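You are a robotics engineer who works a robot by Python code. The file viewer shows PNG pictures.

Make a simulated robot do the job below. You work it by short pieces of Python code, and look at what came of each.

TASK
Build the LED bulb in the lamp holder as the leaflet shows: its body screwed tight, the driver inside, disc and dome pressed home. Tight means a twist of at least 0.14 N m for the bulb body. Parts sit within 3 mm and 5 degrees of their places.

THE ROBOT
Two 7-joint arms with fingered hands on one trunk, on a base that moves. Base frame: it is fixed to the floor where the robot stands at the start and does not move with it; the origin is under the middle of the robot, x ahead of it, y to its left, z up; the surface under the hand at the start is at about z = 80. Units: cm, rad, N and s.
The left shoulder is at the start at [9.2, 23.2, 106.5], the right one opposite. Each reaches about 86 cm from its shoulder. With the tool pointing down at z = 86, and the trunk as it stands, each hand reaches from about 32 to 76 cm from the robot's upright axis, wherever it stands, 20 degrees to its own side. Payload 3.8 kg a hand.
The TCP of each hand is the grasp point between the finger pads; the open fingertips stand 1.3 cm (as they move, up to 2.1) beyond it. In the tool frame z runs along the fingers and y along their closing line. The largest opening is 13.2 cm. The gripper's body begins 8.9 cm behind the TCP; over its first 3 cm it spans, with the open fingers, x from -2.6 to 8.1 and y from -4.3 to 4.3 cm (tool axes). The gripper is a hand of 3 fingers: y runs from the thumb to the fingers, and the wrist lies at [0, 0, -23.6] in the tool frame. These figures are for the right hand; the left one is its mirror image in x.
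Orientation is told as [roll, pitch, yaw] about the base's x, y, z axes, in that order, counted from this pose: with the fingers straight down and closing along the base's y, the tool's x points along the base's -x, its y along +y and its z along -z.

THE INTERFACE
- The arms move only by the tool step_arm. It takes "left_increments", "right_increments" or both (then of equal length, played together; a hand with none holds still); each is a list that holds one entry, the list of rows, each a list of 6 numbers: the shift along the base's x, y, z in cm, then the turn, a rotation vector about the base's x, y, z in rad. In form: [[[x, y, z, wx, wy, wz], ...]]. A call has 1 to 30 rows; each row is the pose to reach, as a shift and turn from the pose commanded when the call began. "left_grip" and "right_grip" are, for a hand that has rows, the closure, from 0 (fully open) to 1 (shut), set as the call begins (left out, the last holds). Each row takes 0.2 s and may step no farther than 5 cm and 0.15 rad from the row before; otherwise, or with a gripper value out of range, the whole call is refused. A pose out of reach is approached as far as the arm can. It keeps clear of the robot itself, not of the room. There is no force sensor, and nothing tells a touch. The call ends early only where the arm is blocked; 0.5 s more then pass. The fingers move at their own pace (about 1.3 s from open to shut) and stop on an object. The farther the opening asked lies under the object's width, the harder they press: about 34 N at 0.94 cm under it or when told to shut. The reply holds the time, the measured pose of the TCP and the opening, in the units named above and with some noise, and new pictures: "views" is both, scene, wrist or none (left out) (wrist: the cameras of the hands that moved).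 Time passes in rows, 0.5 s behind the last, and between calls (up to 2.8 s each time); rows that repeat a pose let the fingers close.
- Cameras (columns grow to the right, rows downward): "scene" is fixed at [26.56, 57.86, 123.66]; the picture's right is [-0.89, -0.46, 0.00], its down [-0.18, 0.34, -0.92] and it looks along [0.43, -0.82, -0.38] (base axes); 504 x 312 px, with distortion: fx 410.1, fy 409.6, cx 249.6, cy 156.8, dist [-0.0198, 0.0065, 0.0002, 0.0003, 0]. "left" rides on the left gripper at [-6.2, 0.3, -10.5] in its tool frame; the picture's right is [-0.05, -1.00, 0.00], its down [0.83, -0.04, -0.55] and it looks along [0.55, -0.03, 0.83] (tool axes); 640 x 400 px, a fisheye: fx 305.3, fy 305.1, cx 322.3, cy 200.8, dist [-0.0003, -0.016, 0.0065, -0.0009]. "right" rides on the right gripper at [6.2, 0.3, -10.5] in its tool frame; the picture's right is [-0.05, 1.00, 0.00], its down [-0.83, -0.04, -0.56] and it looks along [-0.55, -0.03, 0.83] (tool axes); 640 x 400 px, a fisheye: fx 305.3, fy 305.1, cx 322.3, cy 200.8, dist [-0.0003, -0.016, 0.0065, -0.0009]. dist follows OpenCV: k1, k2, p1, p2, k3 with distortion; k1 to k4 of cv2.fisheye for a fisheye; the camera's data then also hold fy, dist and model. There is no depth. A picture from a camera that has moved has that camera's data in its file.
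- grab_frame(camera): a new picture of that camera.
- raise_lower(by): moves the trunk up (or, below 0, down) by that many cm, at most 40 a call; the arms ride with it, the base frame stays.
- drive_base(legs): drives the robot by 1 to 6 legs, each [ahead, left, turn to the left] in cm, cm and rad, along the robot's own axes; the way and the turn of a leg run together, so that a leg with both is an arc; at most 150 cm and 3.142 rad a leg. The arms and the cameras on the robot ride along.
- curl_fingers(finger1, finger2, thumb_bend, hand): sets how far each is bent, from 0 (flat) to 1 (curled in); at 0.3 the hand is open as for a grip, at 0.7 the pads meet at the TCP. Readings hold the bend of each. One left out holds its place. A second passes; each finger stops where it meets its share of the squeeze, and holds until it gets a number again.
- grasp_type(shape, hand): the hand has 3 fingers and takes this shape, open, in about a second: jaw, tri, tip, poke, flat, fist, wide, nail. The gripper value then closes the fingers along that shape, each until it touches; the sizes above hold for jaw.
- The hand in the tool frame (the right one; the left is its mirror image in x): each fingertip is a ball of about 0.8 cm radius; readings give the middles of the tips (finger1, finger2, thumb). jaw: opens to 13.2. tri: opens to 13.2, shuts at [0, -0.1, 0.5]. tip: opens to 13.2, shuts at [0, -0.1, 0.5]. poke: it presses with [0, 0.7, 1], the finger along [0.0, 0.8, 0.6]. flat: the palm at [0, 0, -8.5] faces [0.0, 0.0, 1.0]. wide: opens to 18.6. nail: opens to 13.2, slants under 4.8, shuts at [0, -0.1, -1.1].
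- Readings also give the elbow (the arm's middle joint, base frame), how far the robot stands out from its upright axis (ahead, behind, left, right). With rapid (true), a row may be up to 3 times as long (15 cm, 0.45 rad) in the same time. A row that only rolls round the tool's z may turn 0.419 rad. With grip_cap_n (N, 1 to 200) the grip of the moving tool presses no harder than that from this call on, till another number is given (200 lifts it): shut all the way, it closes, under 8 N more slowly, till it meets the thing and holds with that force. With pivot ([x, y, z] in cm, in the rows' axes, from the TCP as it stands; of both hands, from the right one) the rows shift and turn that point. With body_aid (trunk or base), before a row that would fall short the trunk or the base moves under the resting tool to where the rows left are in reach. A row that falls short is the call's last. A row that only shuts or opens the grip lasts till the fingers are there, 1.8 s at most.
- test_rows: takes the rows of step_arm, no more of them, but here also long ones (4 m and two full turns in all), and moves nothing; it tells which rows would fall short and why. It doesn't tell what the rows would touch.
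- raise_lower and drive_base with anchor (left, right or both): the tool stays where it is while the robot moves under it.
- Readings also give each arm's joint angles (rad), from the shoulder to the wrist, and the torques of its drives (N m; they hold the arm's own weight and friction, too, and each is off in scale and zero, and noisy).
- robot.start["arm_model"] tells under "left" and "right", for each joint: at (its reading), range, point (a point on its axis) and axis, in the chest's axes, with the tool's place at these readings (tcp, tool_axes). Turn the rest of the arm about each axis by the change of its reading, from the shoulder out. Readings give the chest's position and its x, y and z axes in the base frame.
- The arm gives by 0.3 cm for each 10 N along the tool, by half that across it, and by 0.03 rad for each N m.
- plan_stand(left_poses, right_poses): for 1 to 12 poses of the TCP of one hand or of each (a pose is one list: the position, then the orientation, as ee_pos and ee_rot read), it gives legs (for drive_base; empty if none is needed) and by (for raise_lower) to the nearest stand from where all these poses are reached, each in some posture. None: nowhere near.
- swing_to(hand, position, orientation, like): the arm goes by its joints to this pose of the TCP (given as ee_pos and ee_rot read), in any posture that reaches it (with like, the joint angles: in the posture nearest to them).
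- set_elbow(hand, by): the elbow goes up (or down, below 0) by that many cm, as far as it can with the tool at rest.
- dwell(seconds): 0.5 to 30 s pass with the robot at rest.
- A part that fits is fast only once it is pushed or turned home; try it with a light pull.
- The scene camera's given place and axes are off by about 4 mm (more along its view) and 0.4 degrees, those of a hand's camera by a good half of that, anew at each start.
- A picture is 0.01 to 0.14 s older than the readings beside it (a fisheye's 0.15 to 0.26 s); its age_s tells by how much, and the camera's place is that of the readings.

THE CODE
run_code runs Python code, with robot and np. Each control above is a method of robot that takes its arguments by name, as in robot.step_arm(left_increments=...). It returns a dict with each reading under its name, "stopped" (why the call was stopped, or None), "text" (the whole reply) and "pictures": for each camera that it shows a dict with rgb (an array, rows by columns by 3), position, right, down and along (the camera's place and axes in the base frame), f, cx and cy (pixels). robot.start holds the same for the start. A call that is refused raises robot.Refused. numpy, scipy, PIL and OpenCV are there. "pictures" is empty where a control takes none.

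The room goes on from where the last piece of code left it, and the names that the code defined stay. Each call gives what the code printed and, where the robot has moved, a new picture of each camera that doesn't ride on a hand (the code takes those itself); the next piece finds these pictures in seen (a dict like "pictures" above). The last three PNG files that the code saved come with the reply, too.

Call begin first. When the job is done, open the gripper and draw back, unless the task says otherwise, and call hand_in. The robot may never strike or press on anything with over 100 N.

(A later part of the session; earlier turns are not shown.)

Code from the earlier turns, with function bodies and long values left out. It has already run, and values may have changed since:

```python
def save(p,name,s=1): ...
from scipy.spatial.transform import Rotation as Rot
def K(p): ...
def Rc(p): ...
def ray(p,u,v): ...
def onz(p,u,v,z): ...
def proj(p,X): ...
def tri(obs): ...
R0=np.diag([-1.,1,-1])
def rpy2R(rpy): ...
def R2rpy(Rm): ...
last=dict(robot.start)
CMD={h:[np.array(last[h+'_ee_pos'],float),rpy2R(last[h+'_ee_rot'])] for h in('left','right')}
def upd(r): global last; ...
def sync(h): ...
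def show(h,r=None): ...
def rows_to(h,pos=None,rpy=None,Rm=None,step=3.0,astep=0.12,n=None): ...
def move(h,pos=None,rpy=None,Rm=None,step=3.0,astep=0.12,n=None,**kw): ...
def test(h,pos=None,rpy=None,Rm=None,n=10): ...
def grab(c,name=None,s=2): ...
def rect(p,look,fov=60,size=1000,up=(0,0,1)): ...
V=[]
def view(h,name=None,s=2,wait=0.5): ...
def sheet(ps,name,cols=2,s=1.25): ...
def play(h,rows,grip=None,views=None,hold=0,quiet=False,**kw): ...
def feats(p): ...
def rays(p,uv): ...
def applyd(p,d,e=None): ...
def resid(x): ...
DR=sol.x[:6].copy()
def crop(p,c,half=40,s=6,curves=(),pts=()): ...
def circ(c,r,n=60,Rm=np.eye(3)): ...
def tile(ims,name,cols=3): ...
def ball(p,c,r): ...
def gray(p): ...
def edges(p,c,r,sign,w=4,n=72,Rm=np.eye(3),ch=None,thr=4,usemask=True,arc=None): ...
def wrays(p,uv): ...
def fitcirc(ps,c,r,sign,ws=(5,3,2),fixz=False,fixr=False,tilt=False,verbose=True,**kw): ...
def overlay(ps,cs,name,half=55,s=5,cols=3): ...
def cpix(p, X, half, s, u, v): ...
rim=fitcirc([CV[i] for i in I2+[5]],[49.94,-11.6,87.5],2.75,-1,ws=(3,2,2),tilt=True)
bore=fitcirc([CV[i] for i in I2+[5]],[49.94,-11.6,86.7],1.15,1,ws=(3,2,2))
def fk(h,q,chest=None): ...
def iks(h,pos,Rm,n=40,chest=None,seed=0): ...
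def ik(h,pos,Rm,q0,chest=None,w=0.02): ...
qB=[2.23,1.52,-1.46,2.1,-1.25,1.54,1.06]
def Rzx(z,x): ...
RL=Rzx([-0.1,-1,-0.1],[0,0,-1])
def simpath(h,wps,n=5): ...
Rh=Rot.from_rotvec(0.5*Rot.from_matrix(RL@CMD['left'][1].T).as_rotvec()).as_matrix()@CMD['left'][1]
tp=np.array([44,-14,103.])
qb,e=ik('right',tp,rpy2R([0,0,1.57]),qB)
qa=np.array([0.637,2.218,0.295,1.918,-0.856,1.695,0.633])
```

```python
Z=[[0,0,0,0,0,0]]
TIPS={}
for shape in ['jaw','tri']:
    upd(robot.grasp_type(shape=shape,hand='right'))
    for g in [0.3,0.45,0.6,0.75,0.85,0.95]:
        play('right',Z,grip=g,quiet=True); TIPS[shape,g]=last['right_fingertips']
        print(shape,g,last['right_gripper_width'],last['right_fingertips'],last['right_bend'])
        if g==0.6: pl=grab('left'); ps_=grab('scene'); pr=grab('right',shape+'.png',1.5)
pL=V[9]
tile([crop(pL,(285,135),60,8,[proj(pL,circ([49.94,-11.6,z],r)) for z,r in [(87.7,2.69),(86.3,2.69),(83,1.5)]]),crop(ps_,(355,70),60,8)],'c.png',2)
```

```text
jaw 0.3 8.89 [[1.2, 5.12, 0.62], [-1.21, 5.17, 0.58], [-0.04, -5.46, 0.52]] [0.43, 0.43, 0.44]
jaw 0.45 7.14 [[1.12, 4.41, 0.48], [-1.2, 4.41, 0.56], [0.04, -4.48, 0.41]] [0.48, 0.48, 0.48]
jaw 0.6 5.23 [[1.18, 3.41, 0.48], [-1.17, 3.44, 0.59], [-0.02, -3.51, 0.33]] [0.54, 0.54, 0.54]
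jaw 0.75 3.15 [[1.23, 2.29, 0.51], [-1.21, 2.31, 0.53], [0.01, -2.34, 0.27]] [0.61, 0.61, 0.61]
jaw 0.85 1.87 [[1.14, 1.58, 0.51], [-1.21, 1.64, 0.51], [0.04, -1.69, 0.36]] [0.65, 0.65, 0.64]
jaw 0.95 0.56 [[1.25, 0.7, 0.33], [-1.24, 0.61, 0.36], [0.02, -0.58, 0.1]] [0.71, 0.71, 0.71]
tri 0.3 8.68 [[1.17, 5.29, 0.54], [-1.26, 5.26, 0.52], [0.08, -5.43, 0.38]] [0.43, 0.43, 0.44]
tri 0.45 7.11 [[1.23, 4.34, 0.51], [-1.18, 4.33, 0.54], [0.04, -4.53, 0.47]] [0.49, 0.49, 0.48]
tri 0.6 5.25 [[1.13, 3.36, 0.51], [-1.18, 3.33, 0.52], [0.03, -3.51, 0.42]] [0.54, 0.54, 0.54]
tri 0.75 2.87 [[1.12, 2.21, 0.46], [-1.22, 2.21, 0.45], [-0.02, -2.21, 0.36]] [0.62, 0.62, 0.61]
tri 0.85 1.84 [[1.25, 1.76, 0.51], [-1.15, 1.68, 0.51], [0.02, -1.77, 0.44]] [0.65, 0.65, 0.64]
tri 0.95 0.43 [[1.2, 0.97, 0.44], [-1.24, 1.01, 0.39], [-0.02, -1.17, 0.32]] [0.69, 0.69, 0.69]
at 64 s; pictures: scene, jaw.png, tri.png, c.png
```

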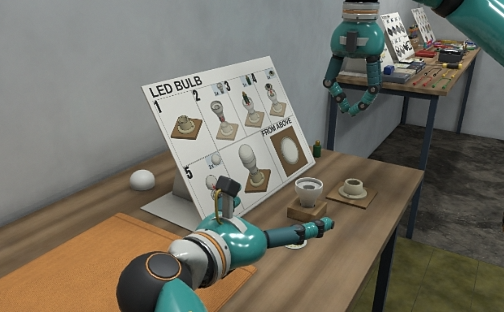

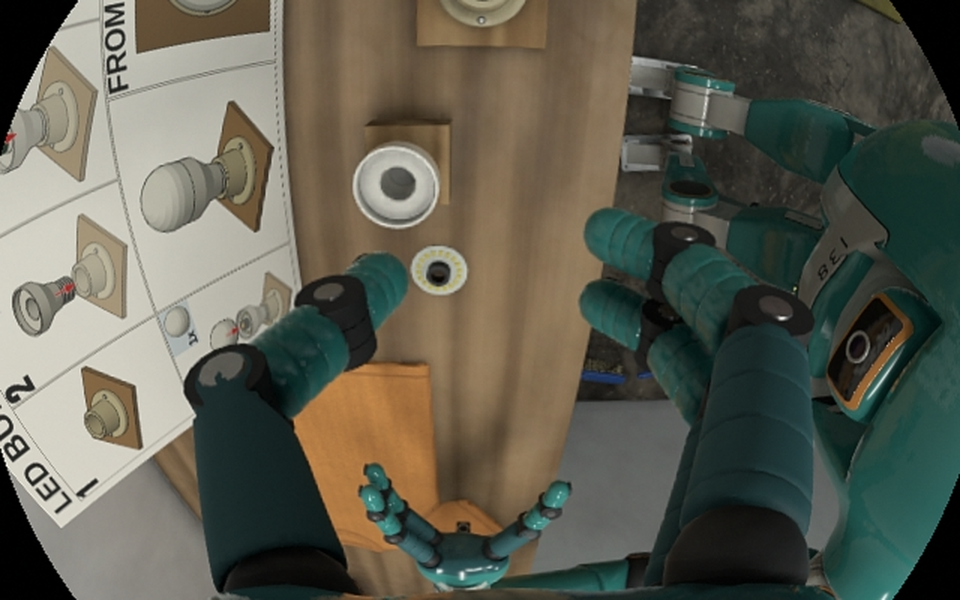

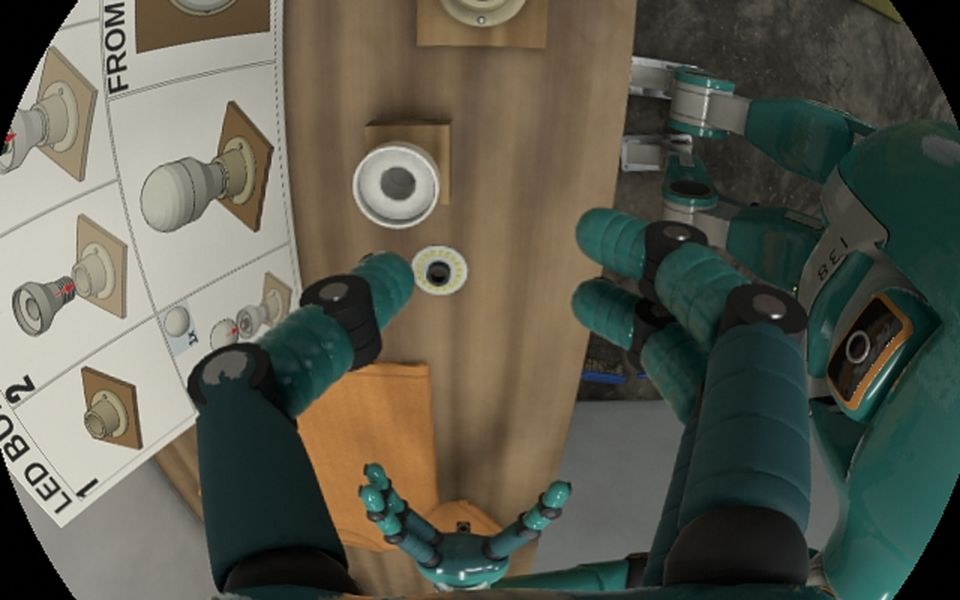

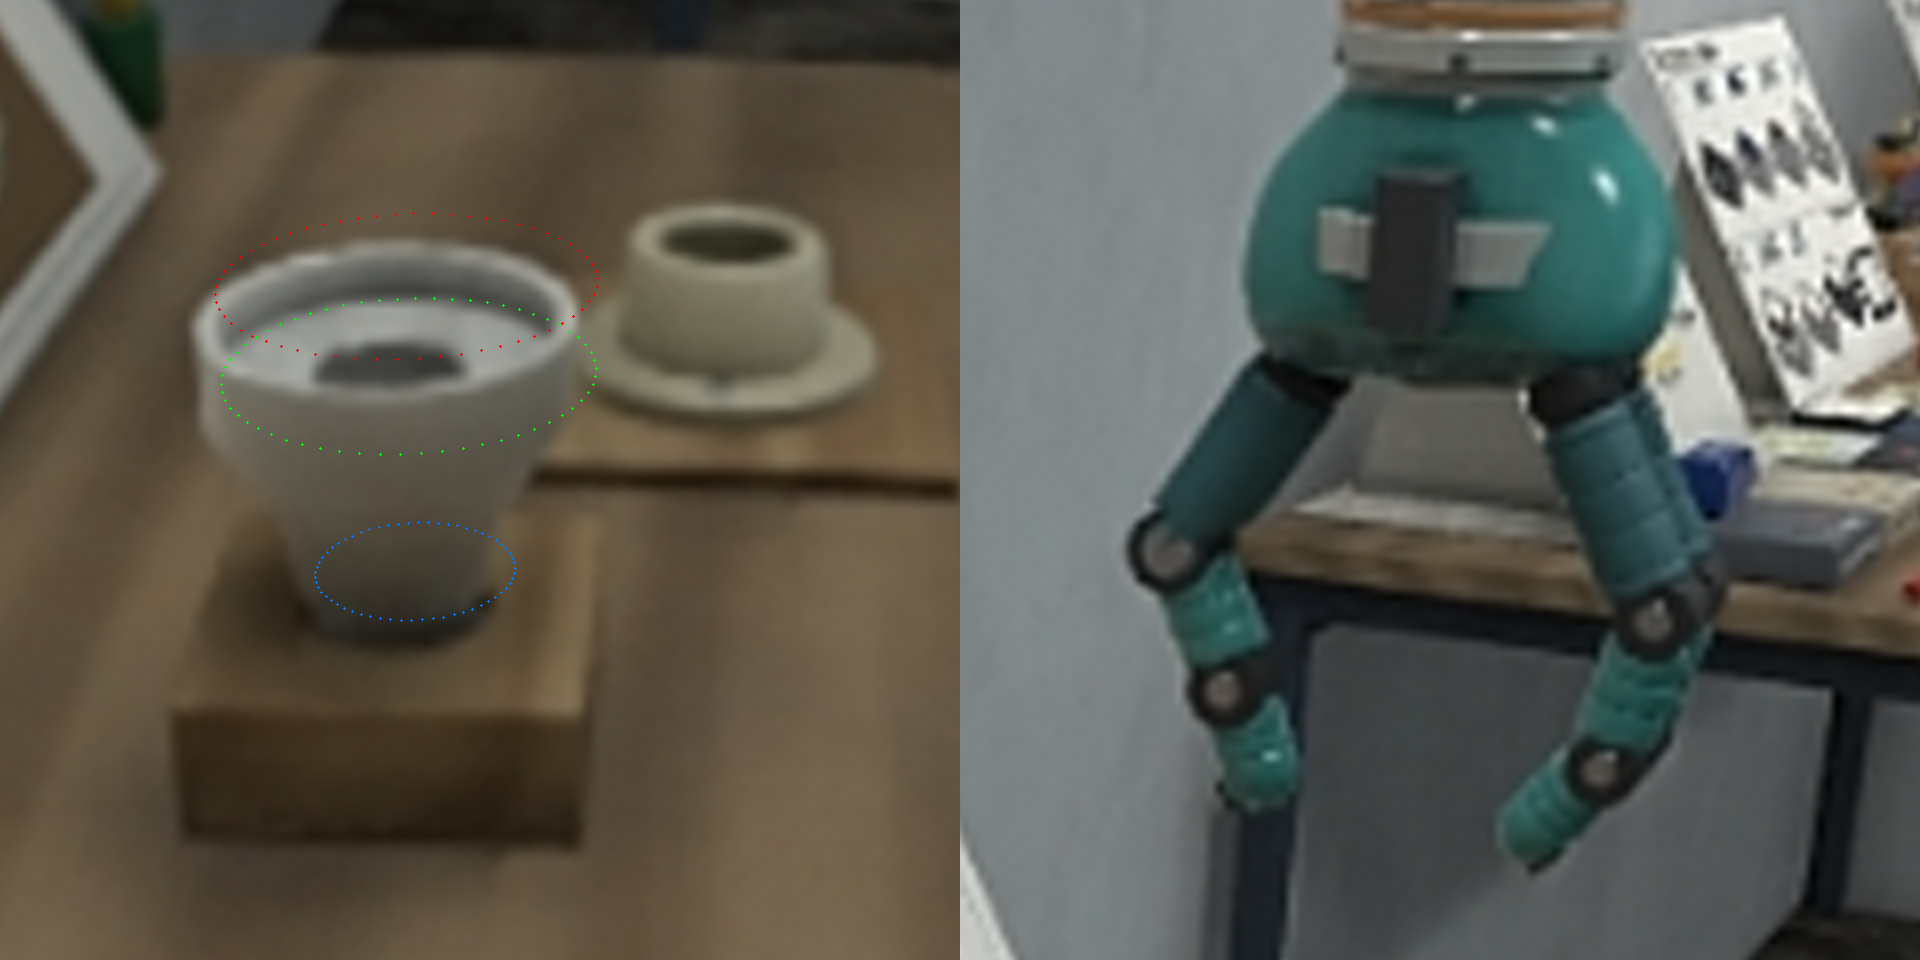

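```python
upd(robot.grasp_type(shape='jaw',hand='right'))
def avg(h,n=3):
    a=[];b=[]
    for i in range(n):
        upd(robot.dwell(seconds=0.5)); a.append(last[h+'_ee_pos']); b.append(rpy2R(last[h+'_ee_rot']))
    return np.mean(a,0),Rot.from_matrix(np.array(b)).mean().as_matrix()
def settle(h,pos,Rm=None,tol=0.05,xy=False,it=2):
    # nudge the command until the measured pose is at pos
    for i in range(it):
        a,b=avg(h,2); e=np.array(pos)-a
        if xy: e[2]=0
        rv=np.zeros(3) if Rm is None else Rot.from_matrix(Rm@b.T).as_rotvec()
        if np.abs(e).max()<tol and np.abs(rv).max()<0.004: break
        assert np.abs(e).max()<0.8
        play(h,[list(np.r_[e,rv])],quiet=True)
    a,b=avg(h,2); print('settled',a.round(2),R2rpy(b).round(3),'cmd',CMD[h][0].round(2))
    return a,b
def rv_(name=None,s=2,wait=0.5):
    p=view('right',name,s,wait); return applyd(p,DR)
move('right',[49.98,-11.59,95],[0,0,1.57],grip=0.38)
a1=rv_()
move('right',[49.98,-11.59,90],[0,0,1.57],step=2)
settle('right',[49.98,-11.59,90],rpy2R([0,0,1.57]))
a2=rv_()
rim2=fitcirc([a1,a2],rim[:3],rim[3],-1,ws=(4,2,2),usemask=False); bore2=fitcirc([a1,a2],bore[:3],bore[3],1,ws=(4,2,2),usemask=False)
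fitcirc([a2],rim[:3],rim[3],-1,ws=(4,2,2),usemask=False,fixz=True)
overlay([a1,a2],[rim,bore],'a.png',100,4,2)
pl=view('left',wait=0)
def tipsw(h='right'): return np.array(last[h+'_ee_pos'])+np.array(last[h+'_fingertips'])@rpy2R(last[h+'_ee_rot']).T
tile([crop(pl,(275,110),70,8,[proj(pl,circ(rim[:3],rim[3]))]+[ball(pl,t,.8) for t in tipsw()])],'b.png',1)
print(last['right_gripper_width'])
```

```text
right t 66.5 pos [50.16, -11.9, 95.04] rot [0.0, -0.002, 1.572] w 7.87 stopped None | cmd [ 49.98 -11.59  95.  ] [0.   0.   1.57]
view 10 [ 50.15 -11.9   95.08] [-0.002, -0.004, 1.572] cam [ 49.83 -18.19 105.58]
right t 68.1 pos [50.01, -11.68, 90.04] rot [0.0, -0.002, 1.572] w 8.16 stopped None | cmd [ 49.98 -11.59  90.  ] [0.   0.   1.57]
settled [ 50.   -11.58  89.98] [ 0.    -0.002  1.572] cmd [ 49.94 -11.5   89.93]
view 11 [ 50.   -11.58  89.98] [0.0, -0.002, 1.572] cam [ 49.77 -17.79 100.61]
c [ 50.005 -11.869  88.589] r 2.532 tilt [0. 0.] n 144 mad 0.023
c [ 50.    -11.996  88.035] r 1.057 tilt [0. 0.] n 144 mad 0.013
c [ 50.03  -11.412  87.7  ] r 2.689 tilt [0. 0.] n 72 mad 0.006
view 12 [47.06 11.05 93.65] [0.029, -1.47, -1.695] cam [ 48.27  20.6  101.  ]
8.16
at 72 s; pictures: scene, a.png, b.png
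```

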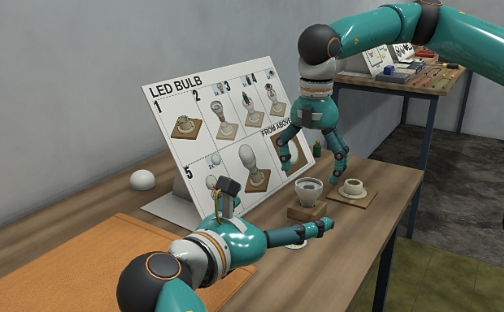

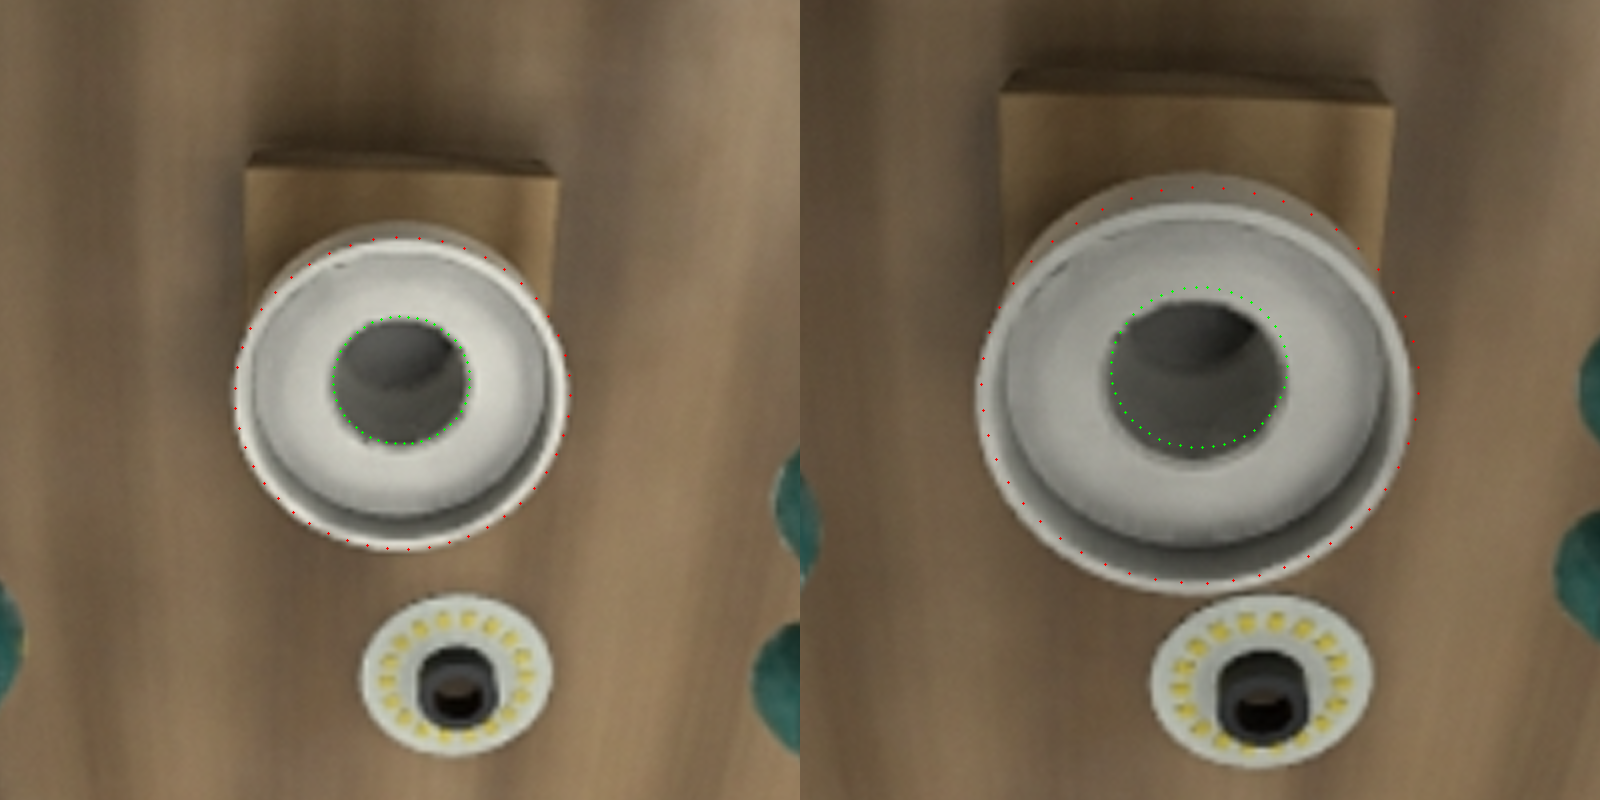

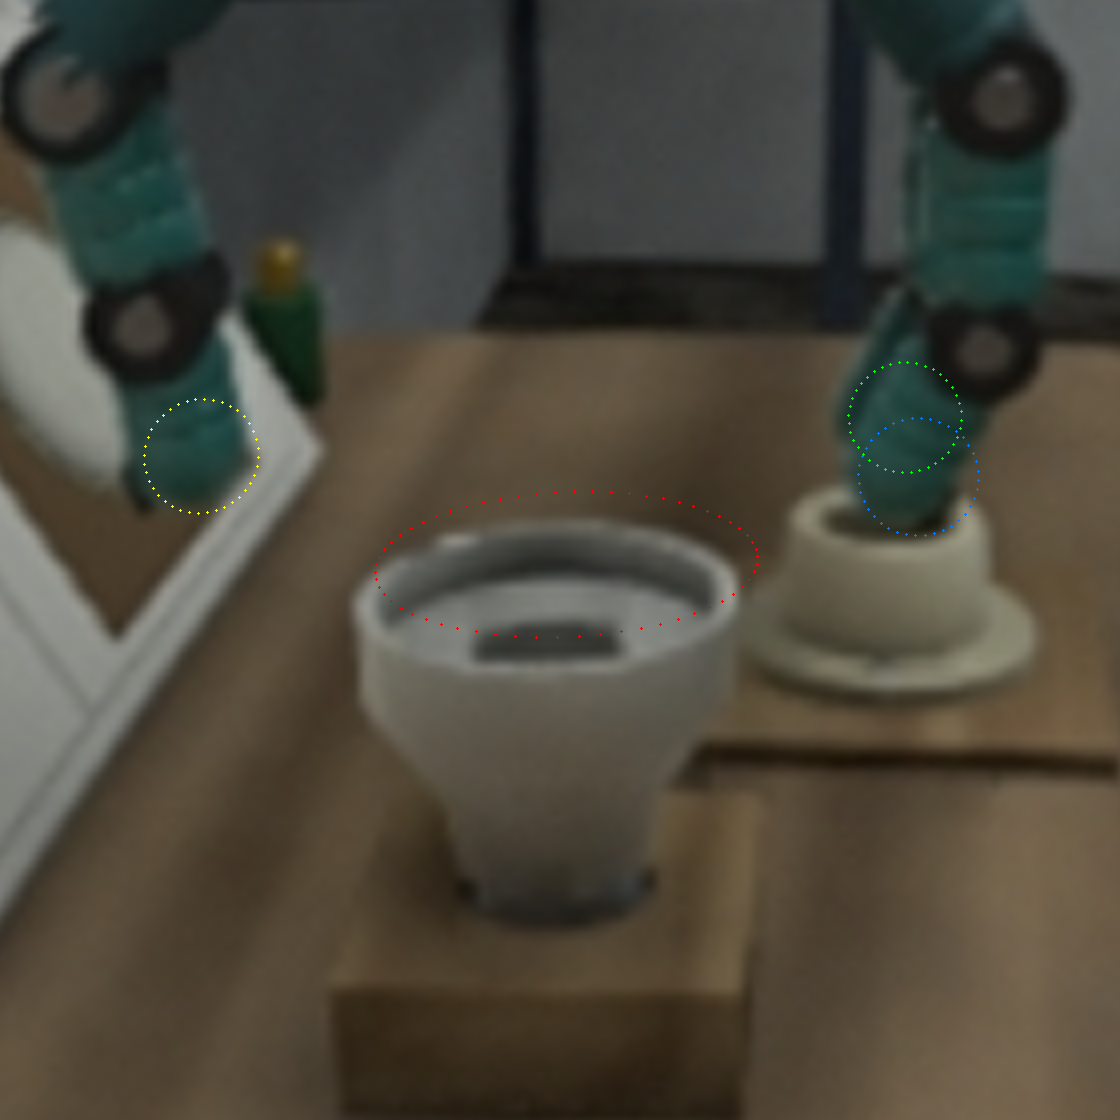

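```python
def intool(p,X): return (np.array(X)-p['ee'])@p['eeR']
d=np.array([0.07,0.15,0]); 
move('right',CMD['right'][0]+d+[0,0,-2.75],step=1)
a2=rv_()
x=fitcirc([a2],[50.03,-11.45,87.7],rim[3],-1,ws=(5,3,2),usemask=False,fixz=True); print('in tool',intool(a2,x[:3]))
x2=fitcirc([a2],x[:3],rim[3],-1,ws=(3,2),usemask=False,fixr=True); print('in tool',intool(a2,x2[:3]))
overlay([a2],[x],'a.png',130,3,1)
pl=view('left',wait=0)
tile([crop(pl,(275,120),60,8,[ball(pl,t,.8) for t in tipsw()])],'b.png',1)
```

```text
right t 73.0 pos [50.05, -11.33, 87.22] rot [-0.002, -0.002, 1.572] w 8.16 stopped None | cmd [ 50.01 -11.34  87.18] [0.001 0.003 1.568]
view 13 [ 50.02 -11.33  87.22] [0.0, -0.002, 1.572] cam [ 49.69 -17.69  97.77]
c [ 49.857 -11.504  87.7  ] r 2.695 tilt [0. 0.] n 70 mad 0.008
in tool [ 0.173  0.163 -0.48 ]
c [ 49.857 -11.516  87.72 ] r 2.69 tilt [0. 0.] n 70 mad 0.006
in tool [ 0.185  0.164 -0.501]
view 14 [47.06 11.05 93.65] [0.027, -1.471, -1.697] cam [ 48.27  20.6  101.  ]
at 73 s; pictures: scene, a.png, b.png
```

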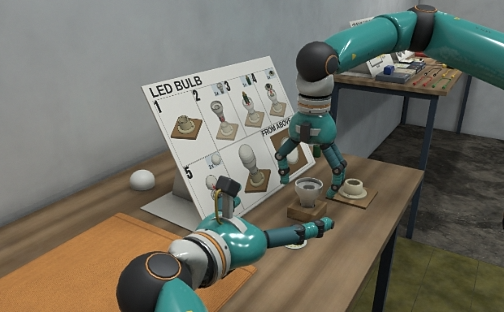

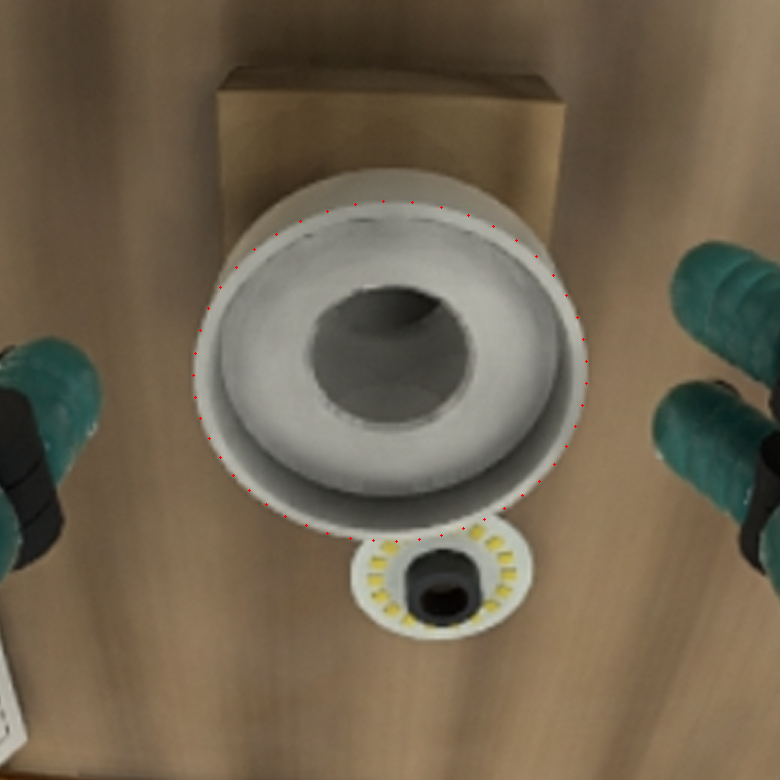

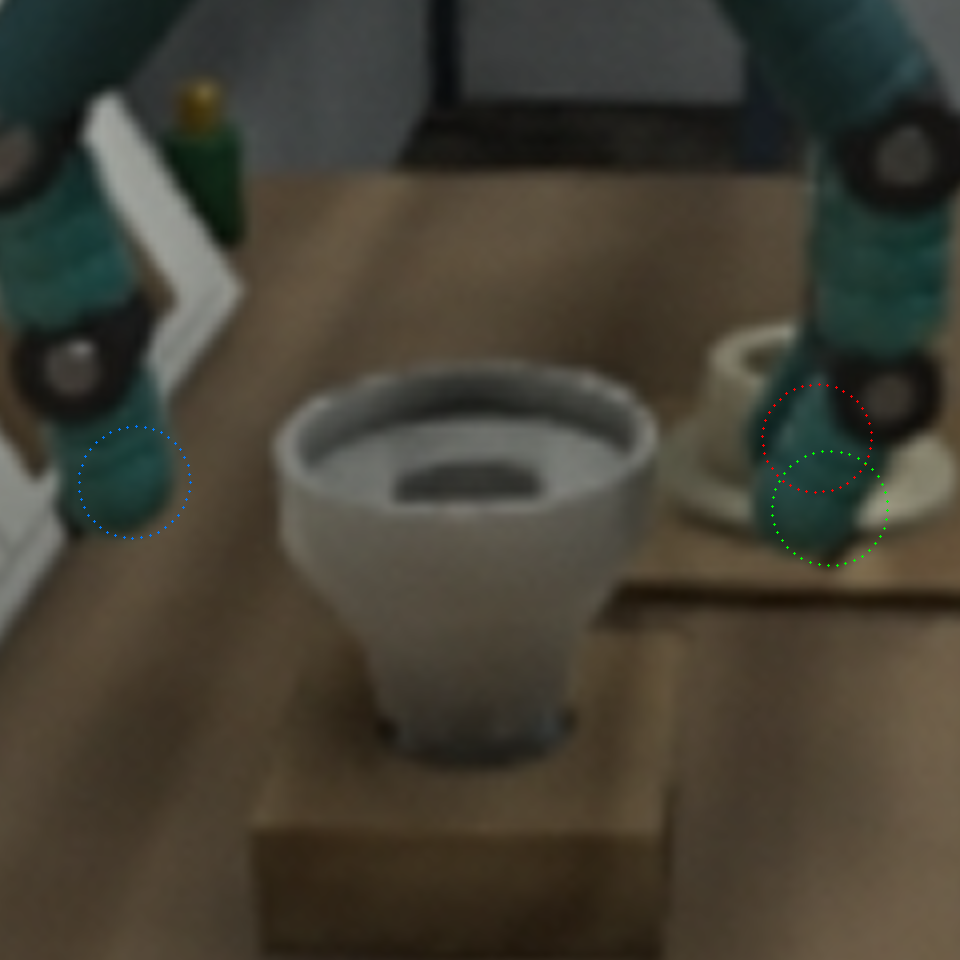

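```python
rv=[p for p in V if p['hand']=='right']
mp=np.mean([(p['position']-p['ee'])@p['eeR'] for p in rv],0); mR=Rot.from_matrix(np.array([p['eeR'].T@Rc(p) for p in rv])).mean().as_matrix()
print(mp,np.std([(p['position']-p['ee'])@p['eeR'] for p in rv],0),mR.T)
F0=np.diag([-1.,1,-1])  # "hand frame": tool frame turned so z is up, x=-x_tool
def camT(p):
    q=dict(p); q['position']=F0@np.array([6.2,0.3,-10.5]) if 0 else F0@mp; q['right'],q['down'],q['along']=(F0@mR).T
    return applyd(q,DR)
def H2W(v,h='right'): return CMD[h][1]@F0@np.array(v,float)
t=camT(V[13]); x=fitcirc([t],[-0.17,0.16,0.5],2.69,-1,ws=(4,2),usemask=False,fixr=True)
d=H2W([x[0],x[1]-0.06,0]); print(d)
move('right',CMD['right'][0]+d)
t=camT(view('right')); x=fitcirc([t],[0,0.06,0.5],2.69,-1,ws=(4,2),usemask=False,fixr=True)
```

```text
[  6.245   0.306 -10.536] [0.079 0.104 0.053] [[-0.052  0.999 -0.   ]
 [-0.831 -0.043 -0.555]
 [-0.554 -0.029  0.832]]
c [-0.096  0.127  0.456] r 2.69 tilt [0. 0.] n 70 mad 0.007
[-0.067 -0.096  0.   ]
right t 73.9 pos [50.01, -11.56, 87.24] rot [-0.002, -0.004, 1.572] w 8.16 stopped None | cmd [ 49.95 -11.44  87.18] [0.001 0.003 1.568]
view 15 [ 50.   -11.56  87.23] [-0.002, -0.004, 1.572] cam [ 49.81 -17.75  97.71]
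c [0.053 0.088 0.439] r 2.69 tilt [0. 0.] n 70 mad 0.007
at 74 s; pictures: scene
```

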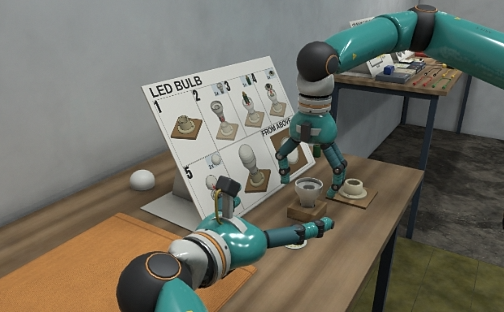

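```python
play('right',Z,grip=1.0,grip_cap_n=12,hold=6)
print(last['right_fingertips'],last['right_bend'])
t=camT(view('right')); x=fitcirc([t],[0,0.06,0.5],2.69,-1,ws=(4,2),usemask=False,fixr=True)
xb=fitcirc([t],[0,0.06,-0.45],1.136,1,ws=(4,2),usemask=False,fixr=True)
overlay([t],[x,xb],'a.png',130,3,1)
pl=view('left',wait=0)
tile([crop(pl,(275,120),60,8)],'b.png',1)
```

```text
right t 77.2 pos [50.0, -11.55, 87.22] rot [0.0, -0.004, 1.572] w 4.59 stopped None | cmd [ 49.95 -11.44  87.18] [0.001 0.003 1.568]
[[1.26, 3.11, 0.41], [-1.13, 3.05, 0.51], [0.04, -3.21, 0.39]] [0.56, 0.56, 0.56]
view 16 [ 50.   -11.55  87.22] [-0.002, -0.004, 1.572] cam [ 49.81 -17.74  97.71]
c [0.023 0.113 0.486] r 2.69 tilt [0. 0.] n 66 mad 0.007
c [-0.012  0.106 -0.37 ] r 1.136 tilt [0. 0.] n 72 mad 0.007
view 17 [47.06 11.05 93.65] [0.027, -1.47, -1.696] cam [ 48.27  20.6  101.  ]
at 78 s; pictures: scene, a.png, b.png
```

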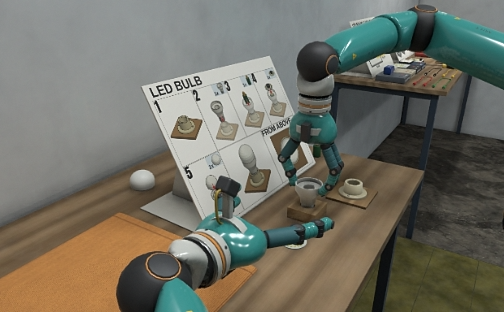

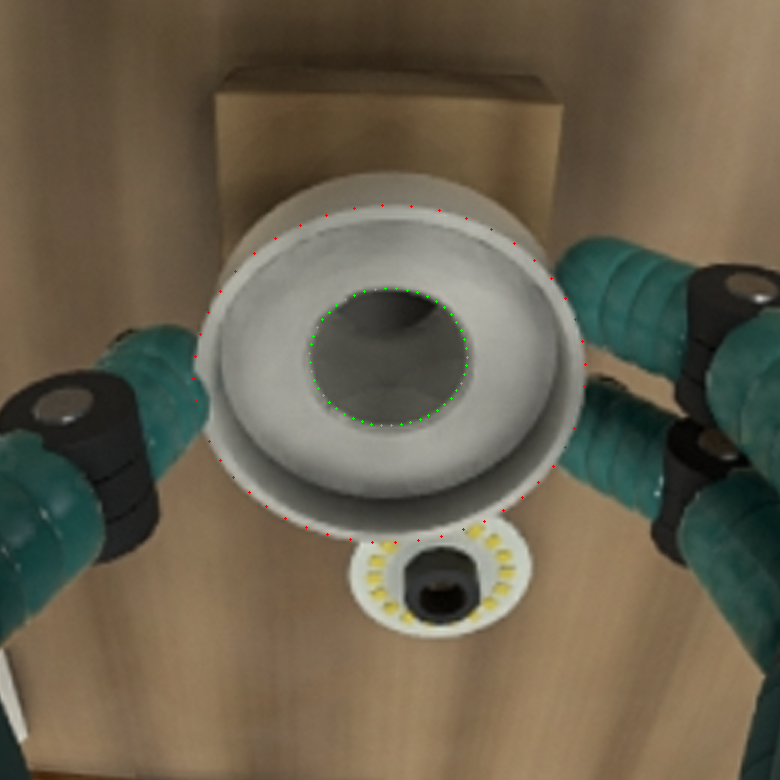

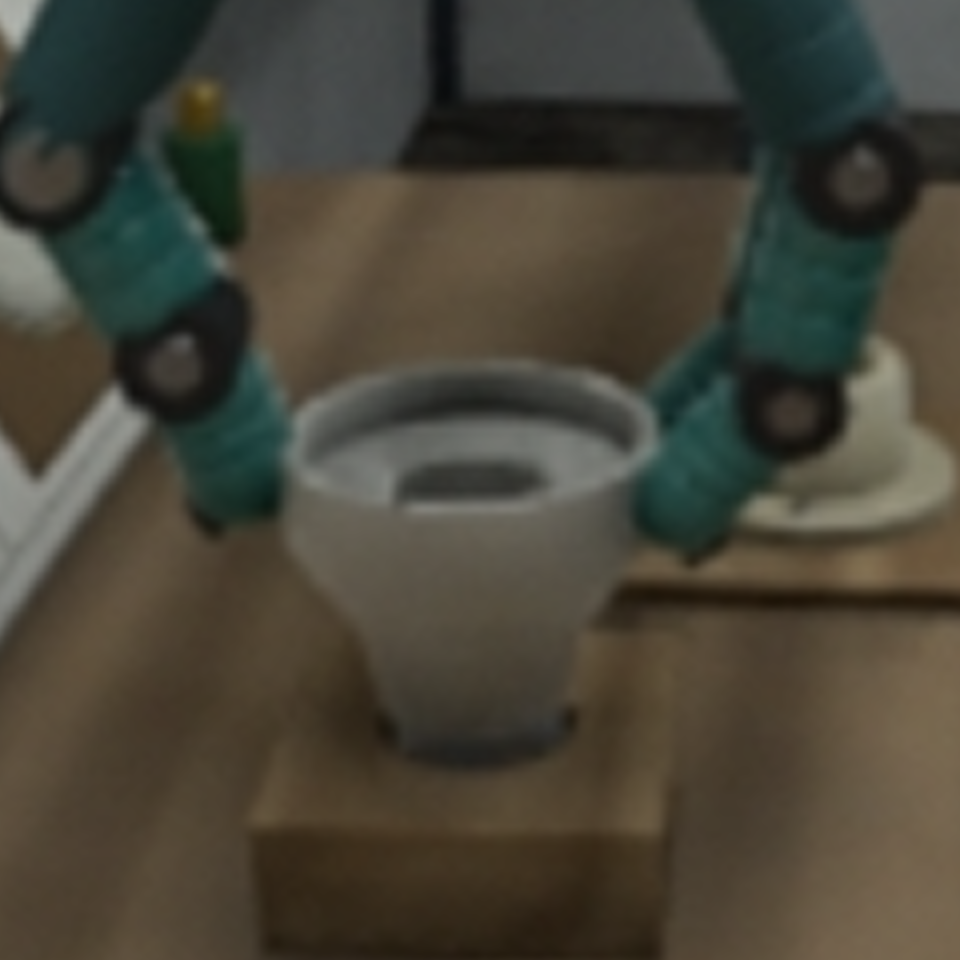

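```python
move('right',CMD['right'][0]+[0,0,3.5],step=0.6)
move('right',CMD['right'][0]+[0,0,3.5],step=1.2)
t=camT(view('right')); x=fitcirc([t],[0,0.06,0.5],2.69,-1,ws=(4,2),usemask=False,fixr=True)
xb=fitcirc([t],[0,0.06,-0.45],1.136,1,ws=(4,2),usemask=False,fixr=True)
overlay([t],[x,xb],'a.png',130,3,1)
pl=view('left',wait=0)
tile([crop(pl,(275,100),80,7)],'b.png',1)
```

```text
right t 79.2 pos [49.91, -11.49, 90.6] rot [-0.002, -0.004, 1.572] w 4.59 stopped None | cmd [ 49.95 -11.44  90.68] [0.001 0.003 1.568]
right t 80.2 pos [50.1, -11.42, 94.14] rot [-0.002, -0.004, 1.572] w 4.59 stopped None | cmd [ 49.95 -11.44  94.18] [0.001 0.003 1.568]
view 18 [ 50.1  -11.41  94.11] [-0.002, -0.002, 1.572] cam [ 49.8  -17.67 104.68]
c [0.022 0.113 0.491] r 2.69 tilt [0. 0.] n 70 mad 0.008
c [ 0.018  0.106 -0.419] r 1.136 tilt [0. 0.] n 72 mad 0.009
view 19 [47.06 11.05 93.65] [0.027, -1.47, -1.694] cam [ 48.27  20.6  101.  ]
at 81 s; pictures: scene, a.png, b.png
```

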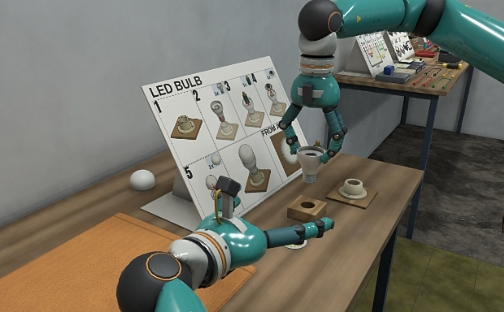

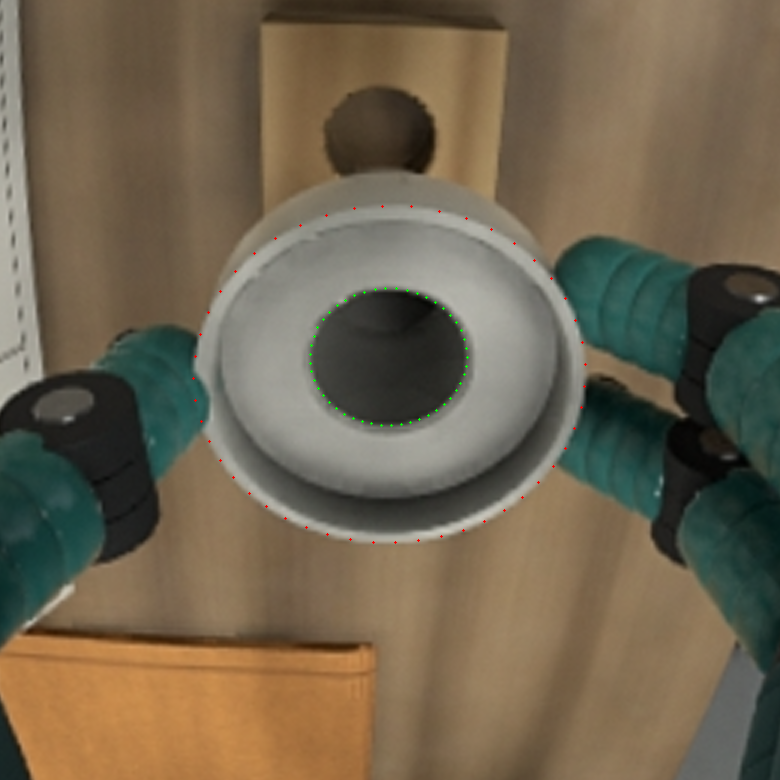

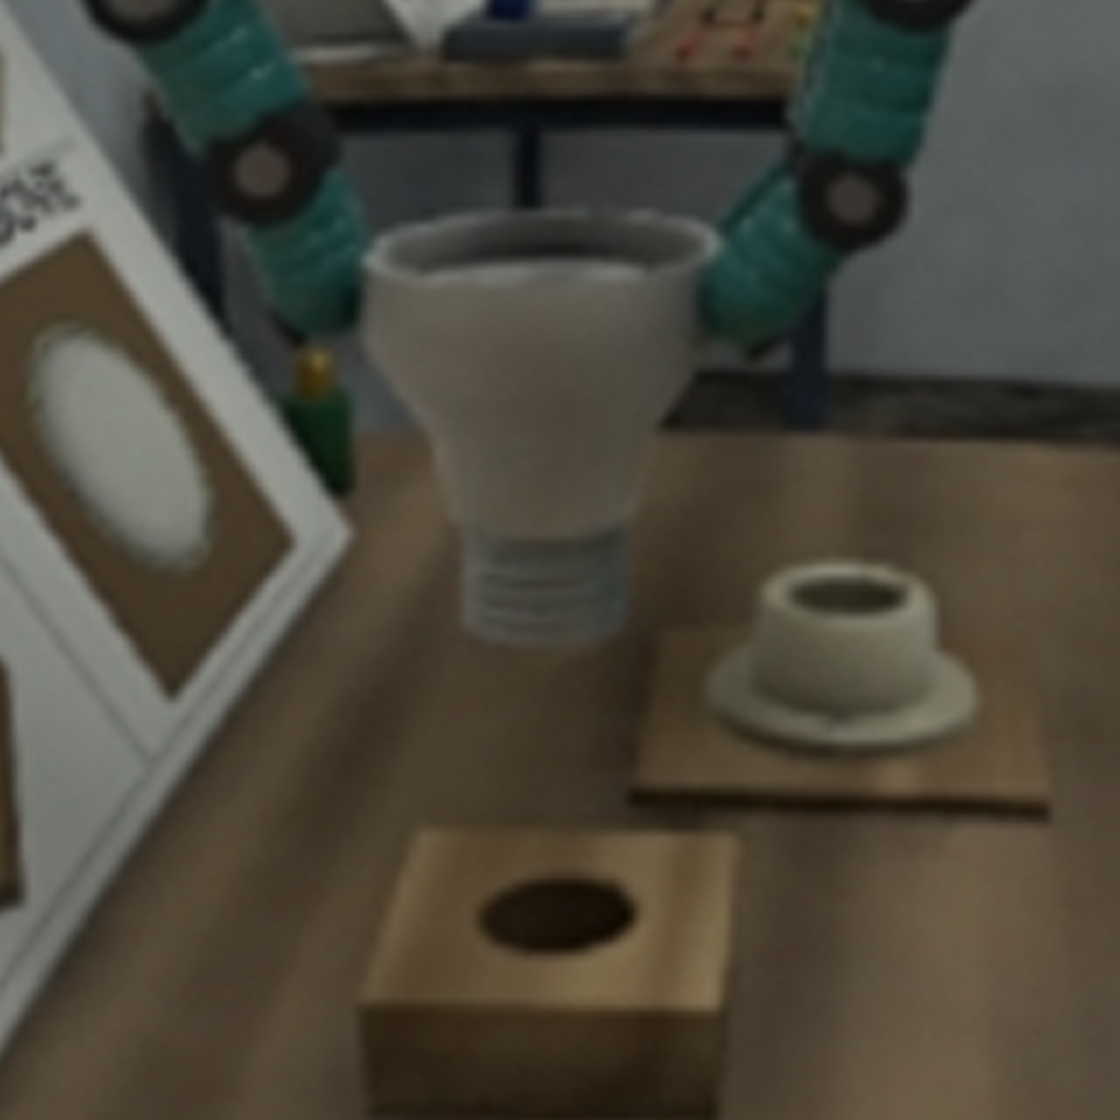

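```python
HX=np.array([44.05,-24.11])
move('right',[44.05,-24.11,94],[0,0,1.57],step=2)
simpath('left',[([46,-5,91],RL)],3)
print(last['left_joint angles'],last['left_elbow'])
test('left',[46,-5,91],Rm=RL)
```

```text
right t 82.6 pos [44.06, -23.98, 94.11] rot [0.004, -0.001, 1.574] w 4.59 stopped None | cmd [ 44.05 -24.11  94.  ] [0.   0.   1.57]
[46.7  5.7 93. ] [ 0.98  1.   -0.39  1.84 -0.76  0.99 -2.78] 0.0 el [25.5 46.6 89.4] wr [49.  29.1 95.3] dcam 36.1
[46.3  0.3 92. ] [ 1.06  0.93 -0.52  1.87 -0.84  0.87 -2.74] 0.0 el [27.7 44.3 88.8] wr [48.7 23.7 94.3] dcam 37.5
[46. -5. 91.] [ 1.14  0.84 -0.64  1.86 -0.93  0.76 -2.69] 0.0 el [29.9 41.3 88.1] wr [48.3 18.4 93.3] dcam 39.4
[0.895, 1.023, -0.232, 1.789, -0.733, 1.15, -2.789] [23.48, 47.71, 89.0]
every row is in reach
left fingertips at the last pose, as now bent (base frame): [[53.4, -6.3, 92.0], [53.4, -6.0, 89.6], [38.6, -4.6, 90.8]]
at 83 s; pictures: scene
```

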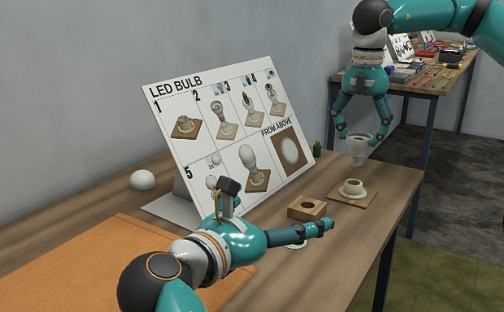

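```python
move('left',[47,-4,92],Rm=RL,step=2); print(last['left_elbow'])
move('right',[44.05,-24.11,91.5],[0,0,1.57],step=1.5)
ims=[];ims2=[];rec=[]
for yaw in [1.57,3.14,4.71,5.5]:
    R1=Rot.from_euler('z',yaw).as_matrix()@R0
    move('right',[44.05,-24.11,91.5],Rm=R1,astep=0.2)
    a,b=avg('right',2); print(a.round(2),R2rpy(b).round(3),last['right_joint angles'])
    pl=view('left',wait=0); pr=view('right',wait=0); ps_=grab('scene'); rec.append((yaw,a,b,pl,pr,ps_))
    c=proj(pl,[44.05,-24.11,87])[0]
    ims.append(crop(pl,c,65,6)); ims2.append(crop(ps_,proj(ps_,[44.05,-24.11,87])[0],35,11))
tile(ims,'a.png',2); tile(ims2,'b.png',2); sheet([r_[4] for r_ in rec],'c.png')
```

```text
left t 84.6 pos [47.1, -3.85, 91.75] rot [0.024, -1.471, -1.694] w 13.2 stopped None | cmd [47. -4. 92.] [-0.    -1.472 -1.67 ]
[29.24, 40.47, 86.91]
right t 85.5 pos [43.86, -24.1, 91.65] rot [0.006, 0.0, 1.574] w 4.59 stopped None | cmd [ 44.05 -24.11  91.5 ] [0.   0.   1.57]
right t 85.7 pos [43.87, -24.1, 91.64] rot [0.006, 0.0, 1.574] w 4.59 stopped None | cmd [ 44.05 -24.11  91.5 ] [0.   0.   1.57]
[ 43.88 -24.09  91.66] [0.005 0.    1.574] [2.227, 1.51, -1.529, 2.107, -1.269, 1.492, 1.052]
view 20 [47.02 -3.74 91.81] [0.02, -1.471, -1.687] cam [48.23  5.93 98.96]
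view 21 [ 43.88 -24.09  91.66] [0.004, 0.0, 1.574] cam [ 43.76 -30.36 102.08]
right t 88.7 pos [43.96, -24.2, 91.49] rot [0.002, 0.003, -3.142] w 4.59 stopped None | cmd [ 44.05 -24.11  91.5 ] [0.   0.   3.14]
[ 43.96 -24.19  91.48] [0.002 0.002 3.138] [2.143, 1.506, -1.431, 2.107, -1.29, 1.52, -0.503]
view 22 [47.02 -3.74 91.81] [0.022, -1.471, -1.693] cam [48.23  5.93 98.96]
view 23 [ 43.96 -24.19  91.48] [0.002, 0.002, 3.138] cam [ 50.44 -24.55 101.93]
right t 91.7 pos [43.97, -24.09, 91.45] rot [0.0, 0.0, -1.571] w 4.61 stopped None | cmd [ 44.05 -24.11  91.5 ] [ 0.     0.    -1.573]
[ 43.98 -24.08  91.46] [ 0.003  0.    -1.574] [2.065, 1.499, -1.337, 2.107, -1.304, 1.55, -2.063]
view 24 [47.02 -3.74 91.81] [0.018, -1.47, -1.691] cam [48.23  5.93 98.95]
view 25 [ 43.98 -24.07  91.46] [0.003, 0.001, -1.575] cam [ 44.49 -17.92 101.9 ]
right t 94.0 pos [43.9, -24.1, 91.62] rot [-0.001, 0.002, -0.785] w 4.61 stopped None | cmd [ 44.05 -24.11  91.5 ] [ 0.     0.    -0.783]
[ 43.92 -24.08  91.58] [ 0.001  0.001 -0.789] [1.998, 1.491, -1.274, 2.107, -1.318, 1.567, -2.845]
view 26 [47.02 -3.73 91.81] [0.02, -1.471, -1.688] cam [48.23  5.94 98.96]
view 27 [ 43.92 -24.07  91.58] [0.001, 0.002, -0.789] cam [ 39.88 -19.56 101.99]
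at 95 s; pictures: scene, a.png, b.png, c.png
```

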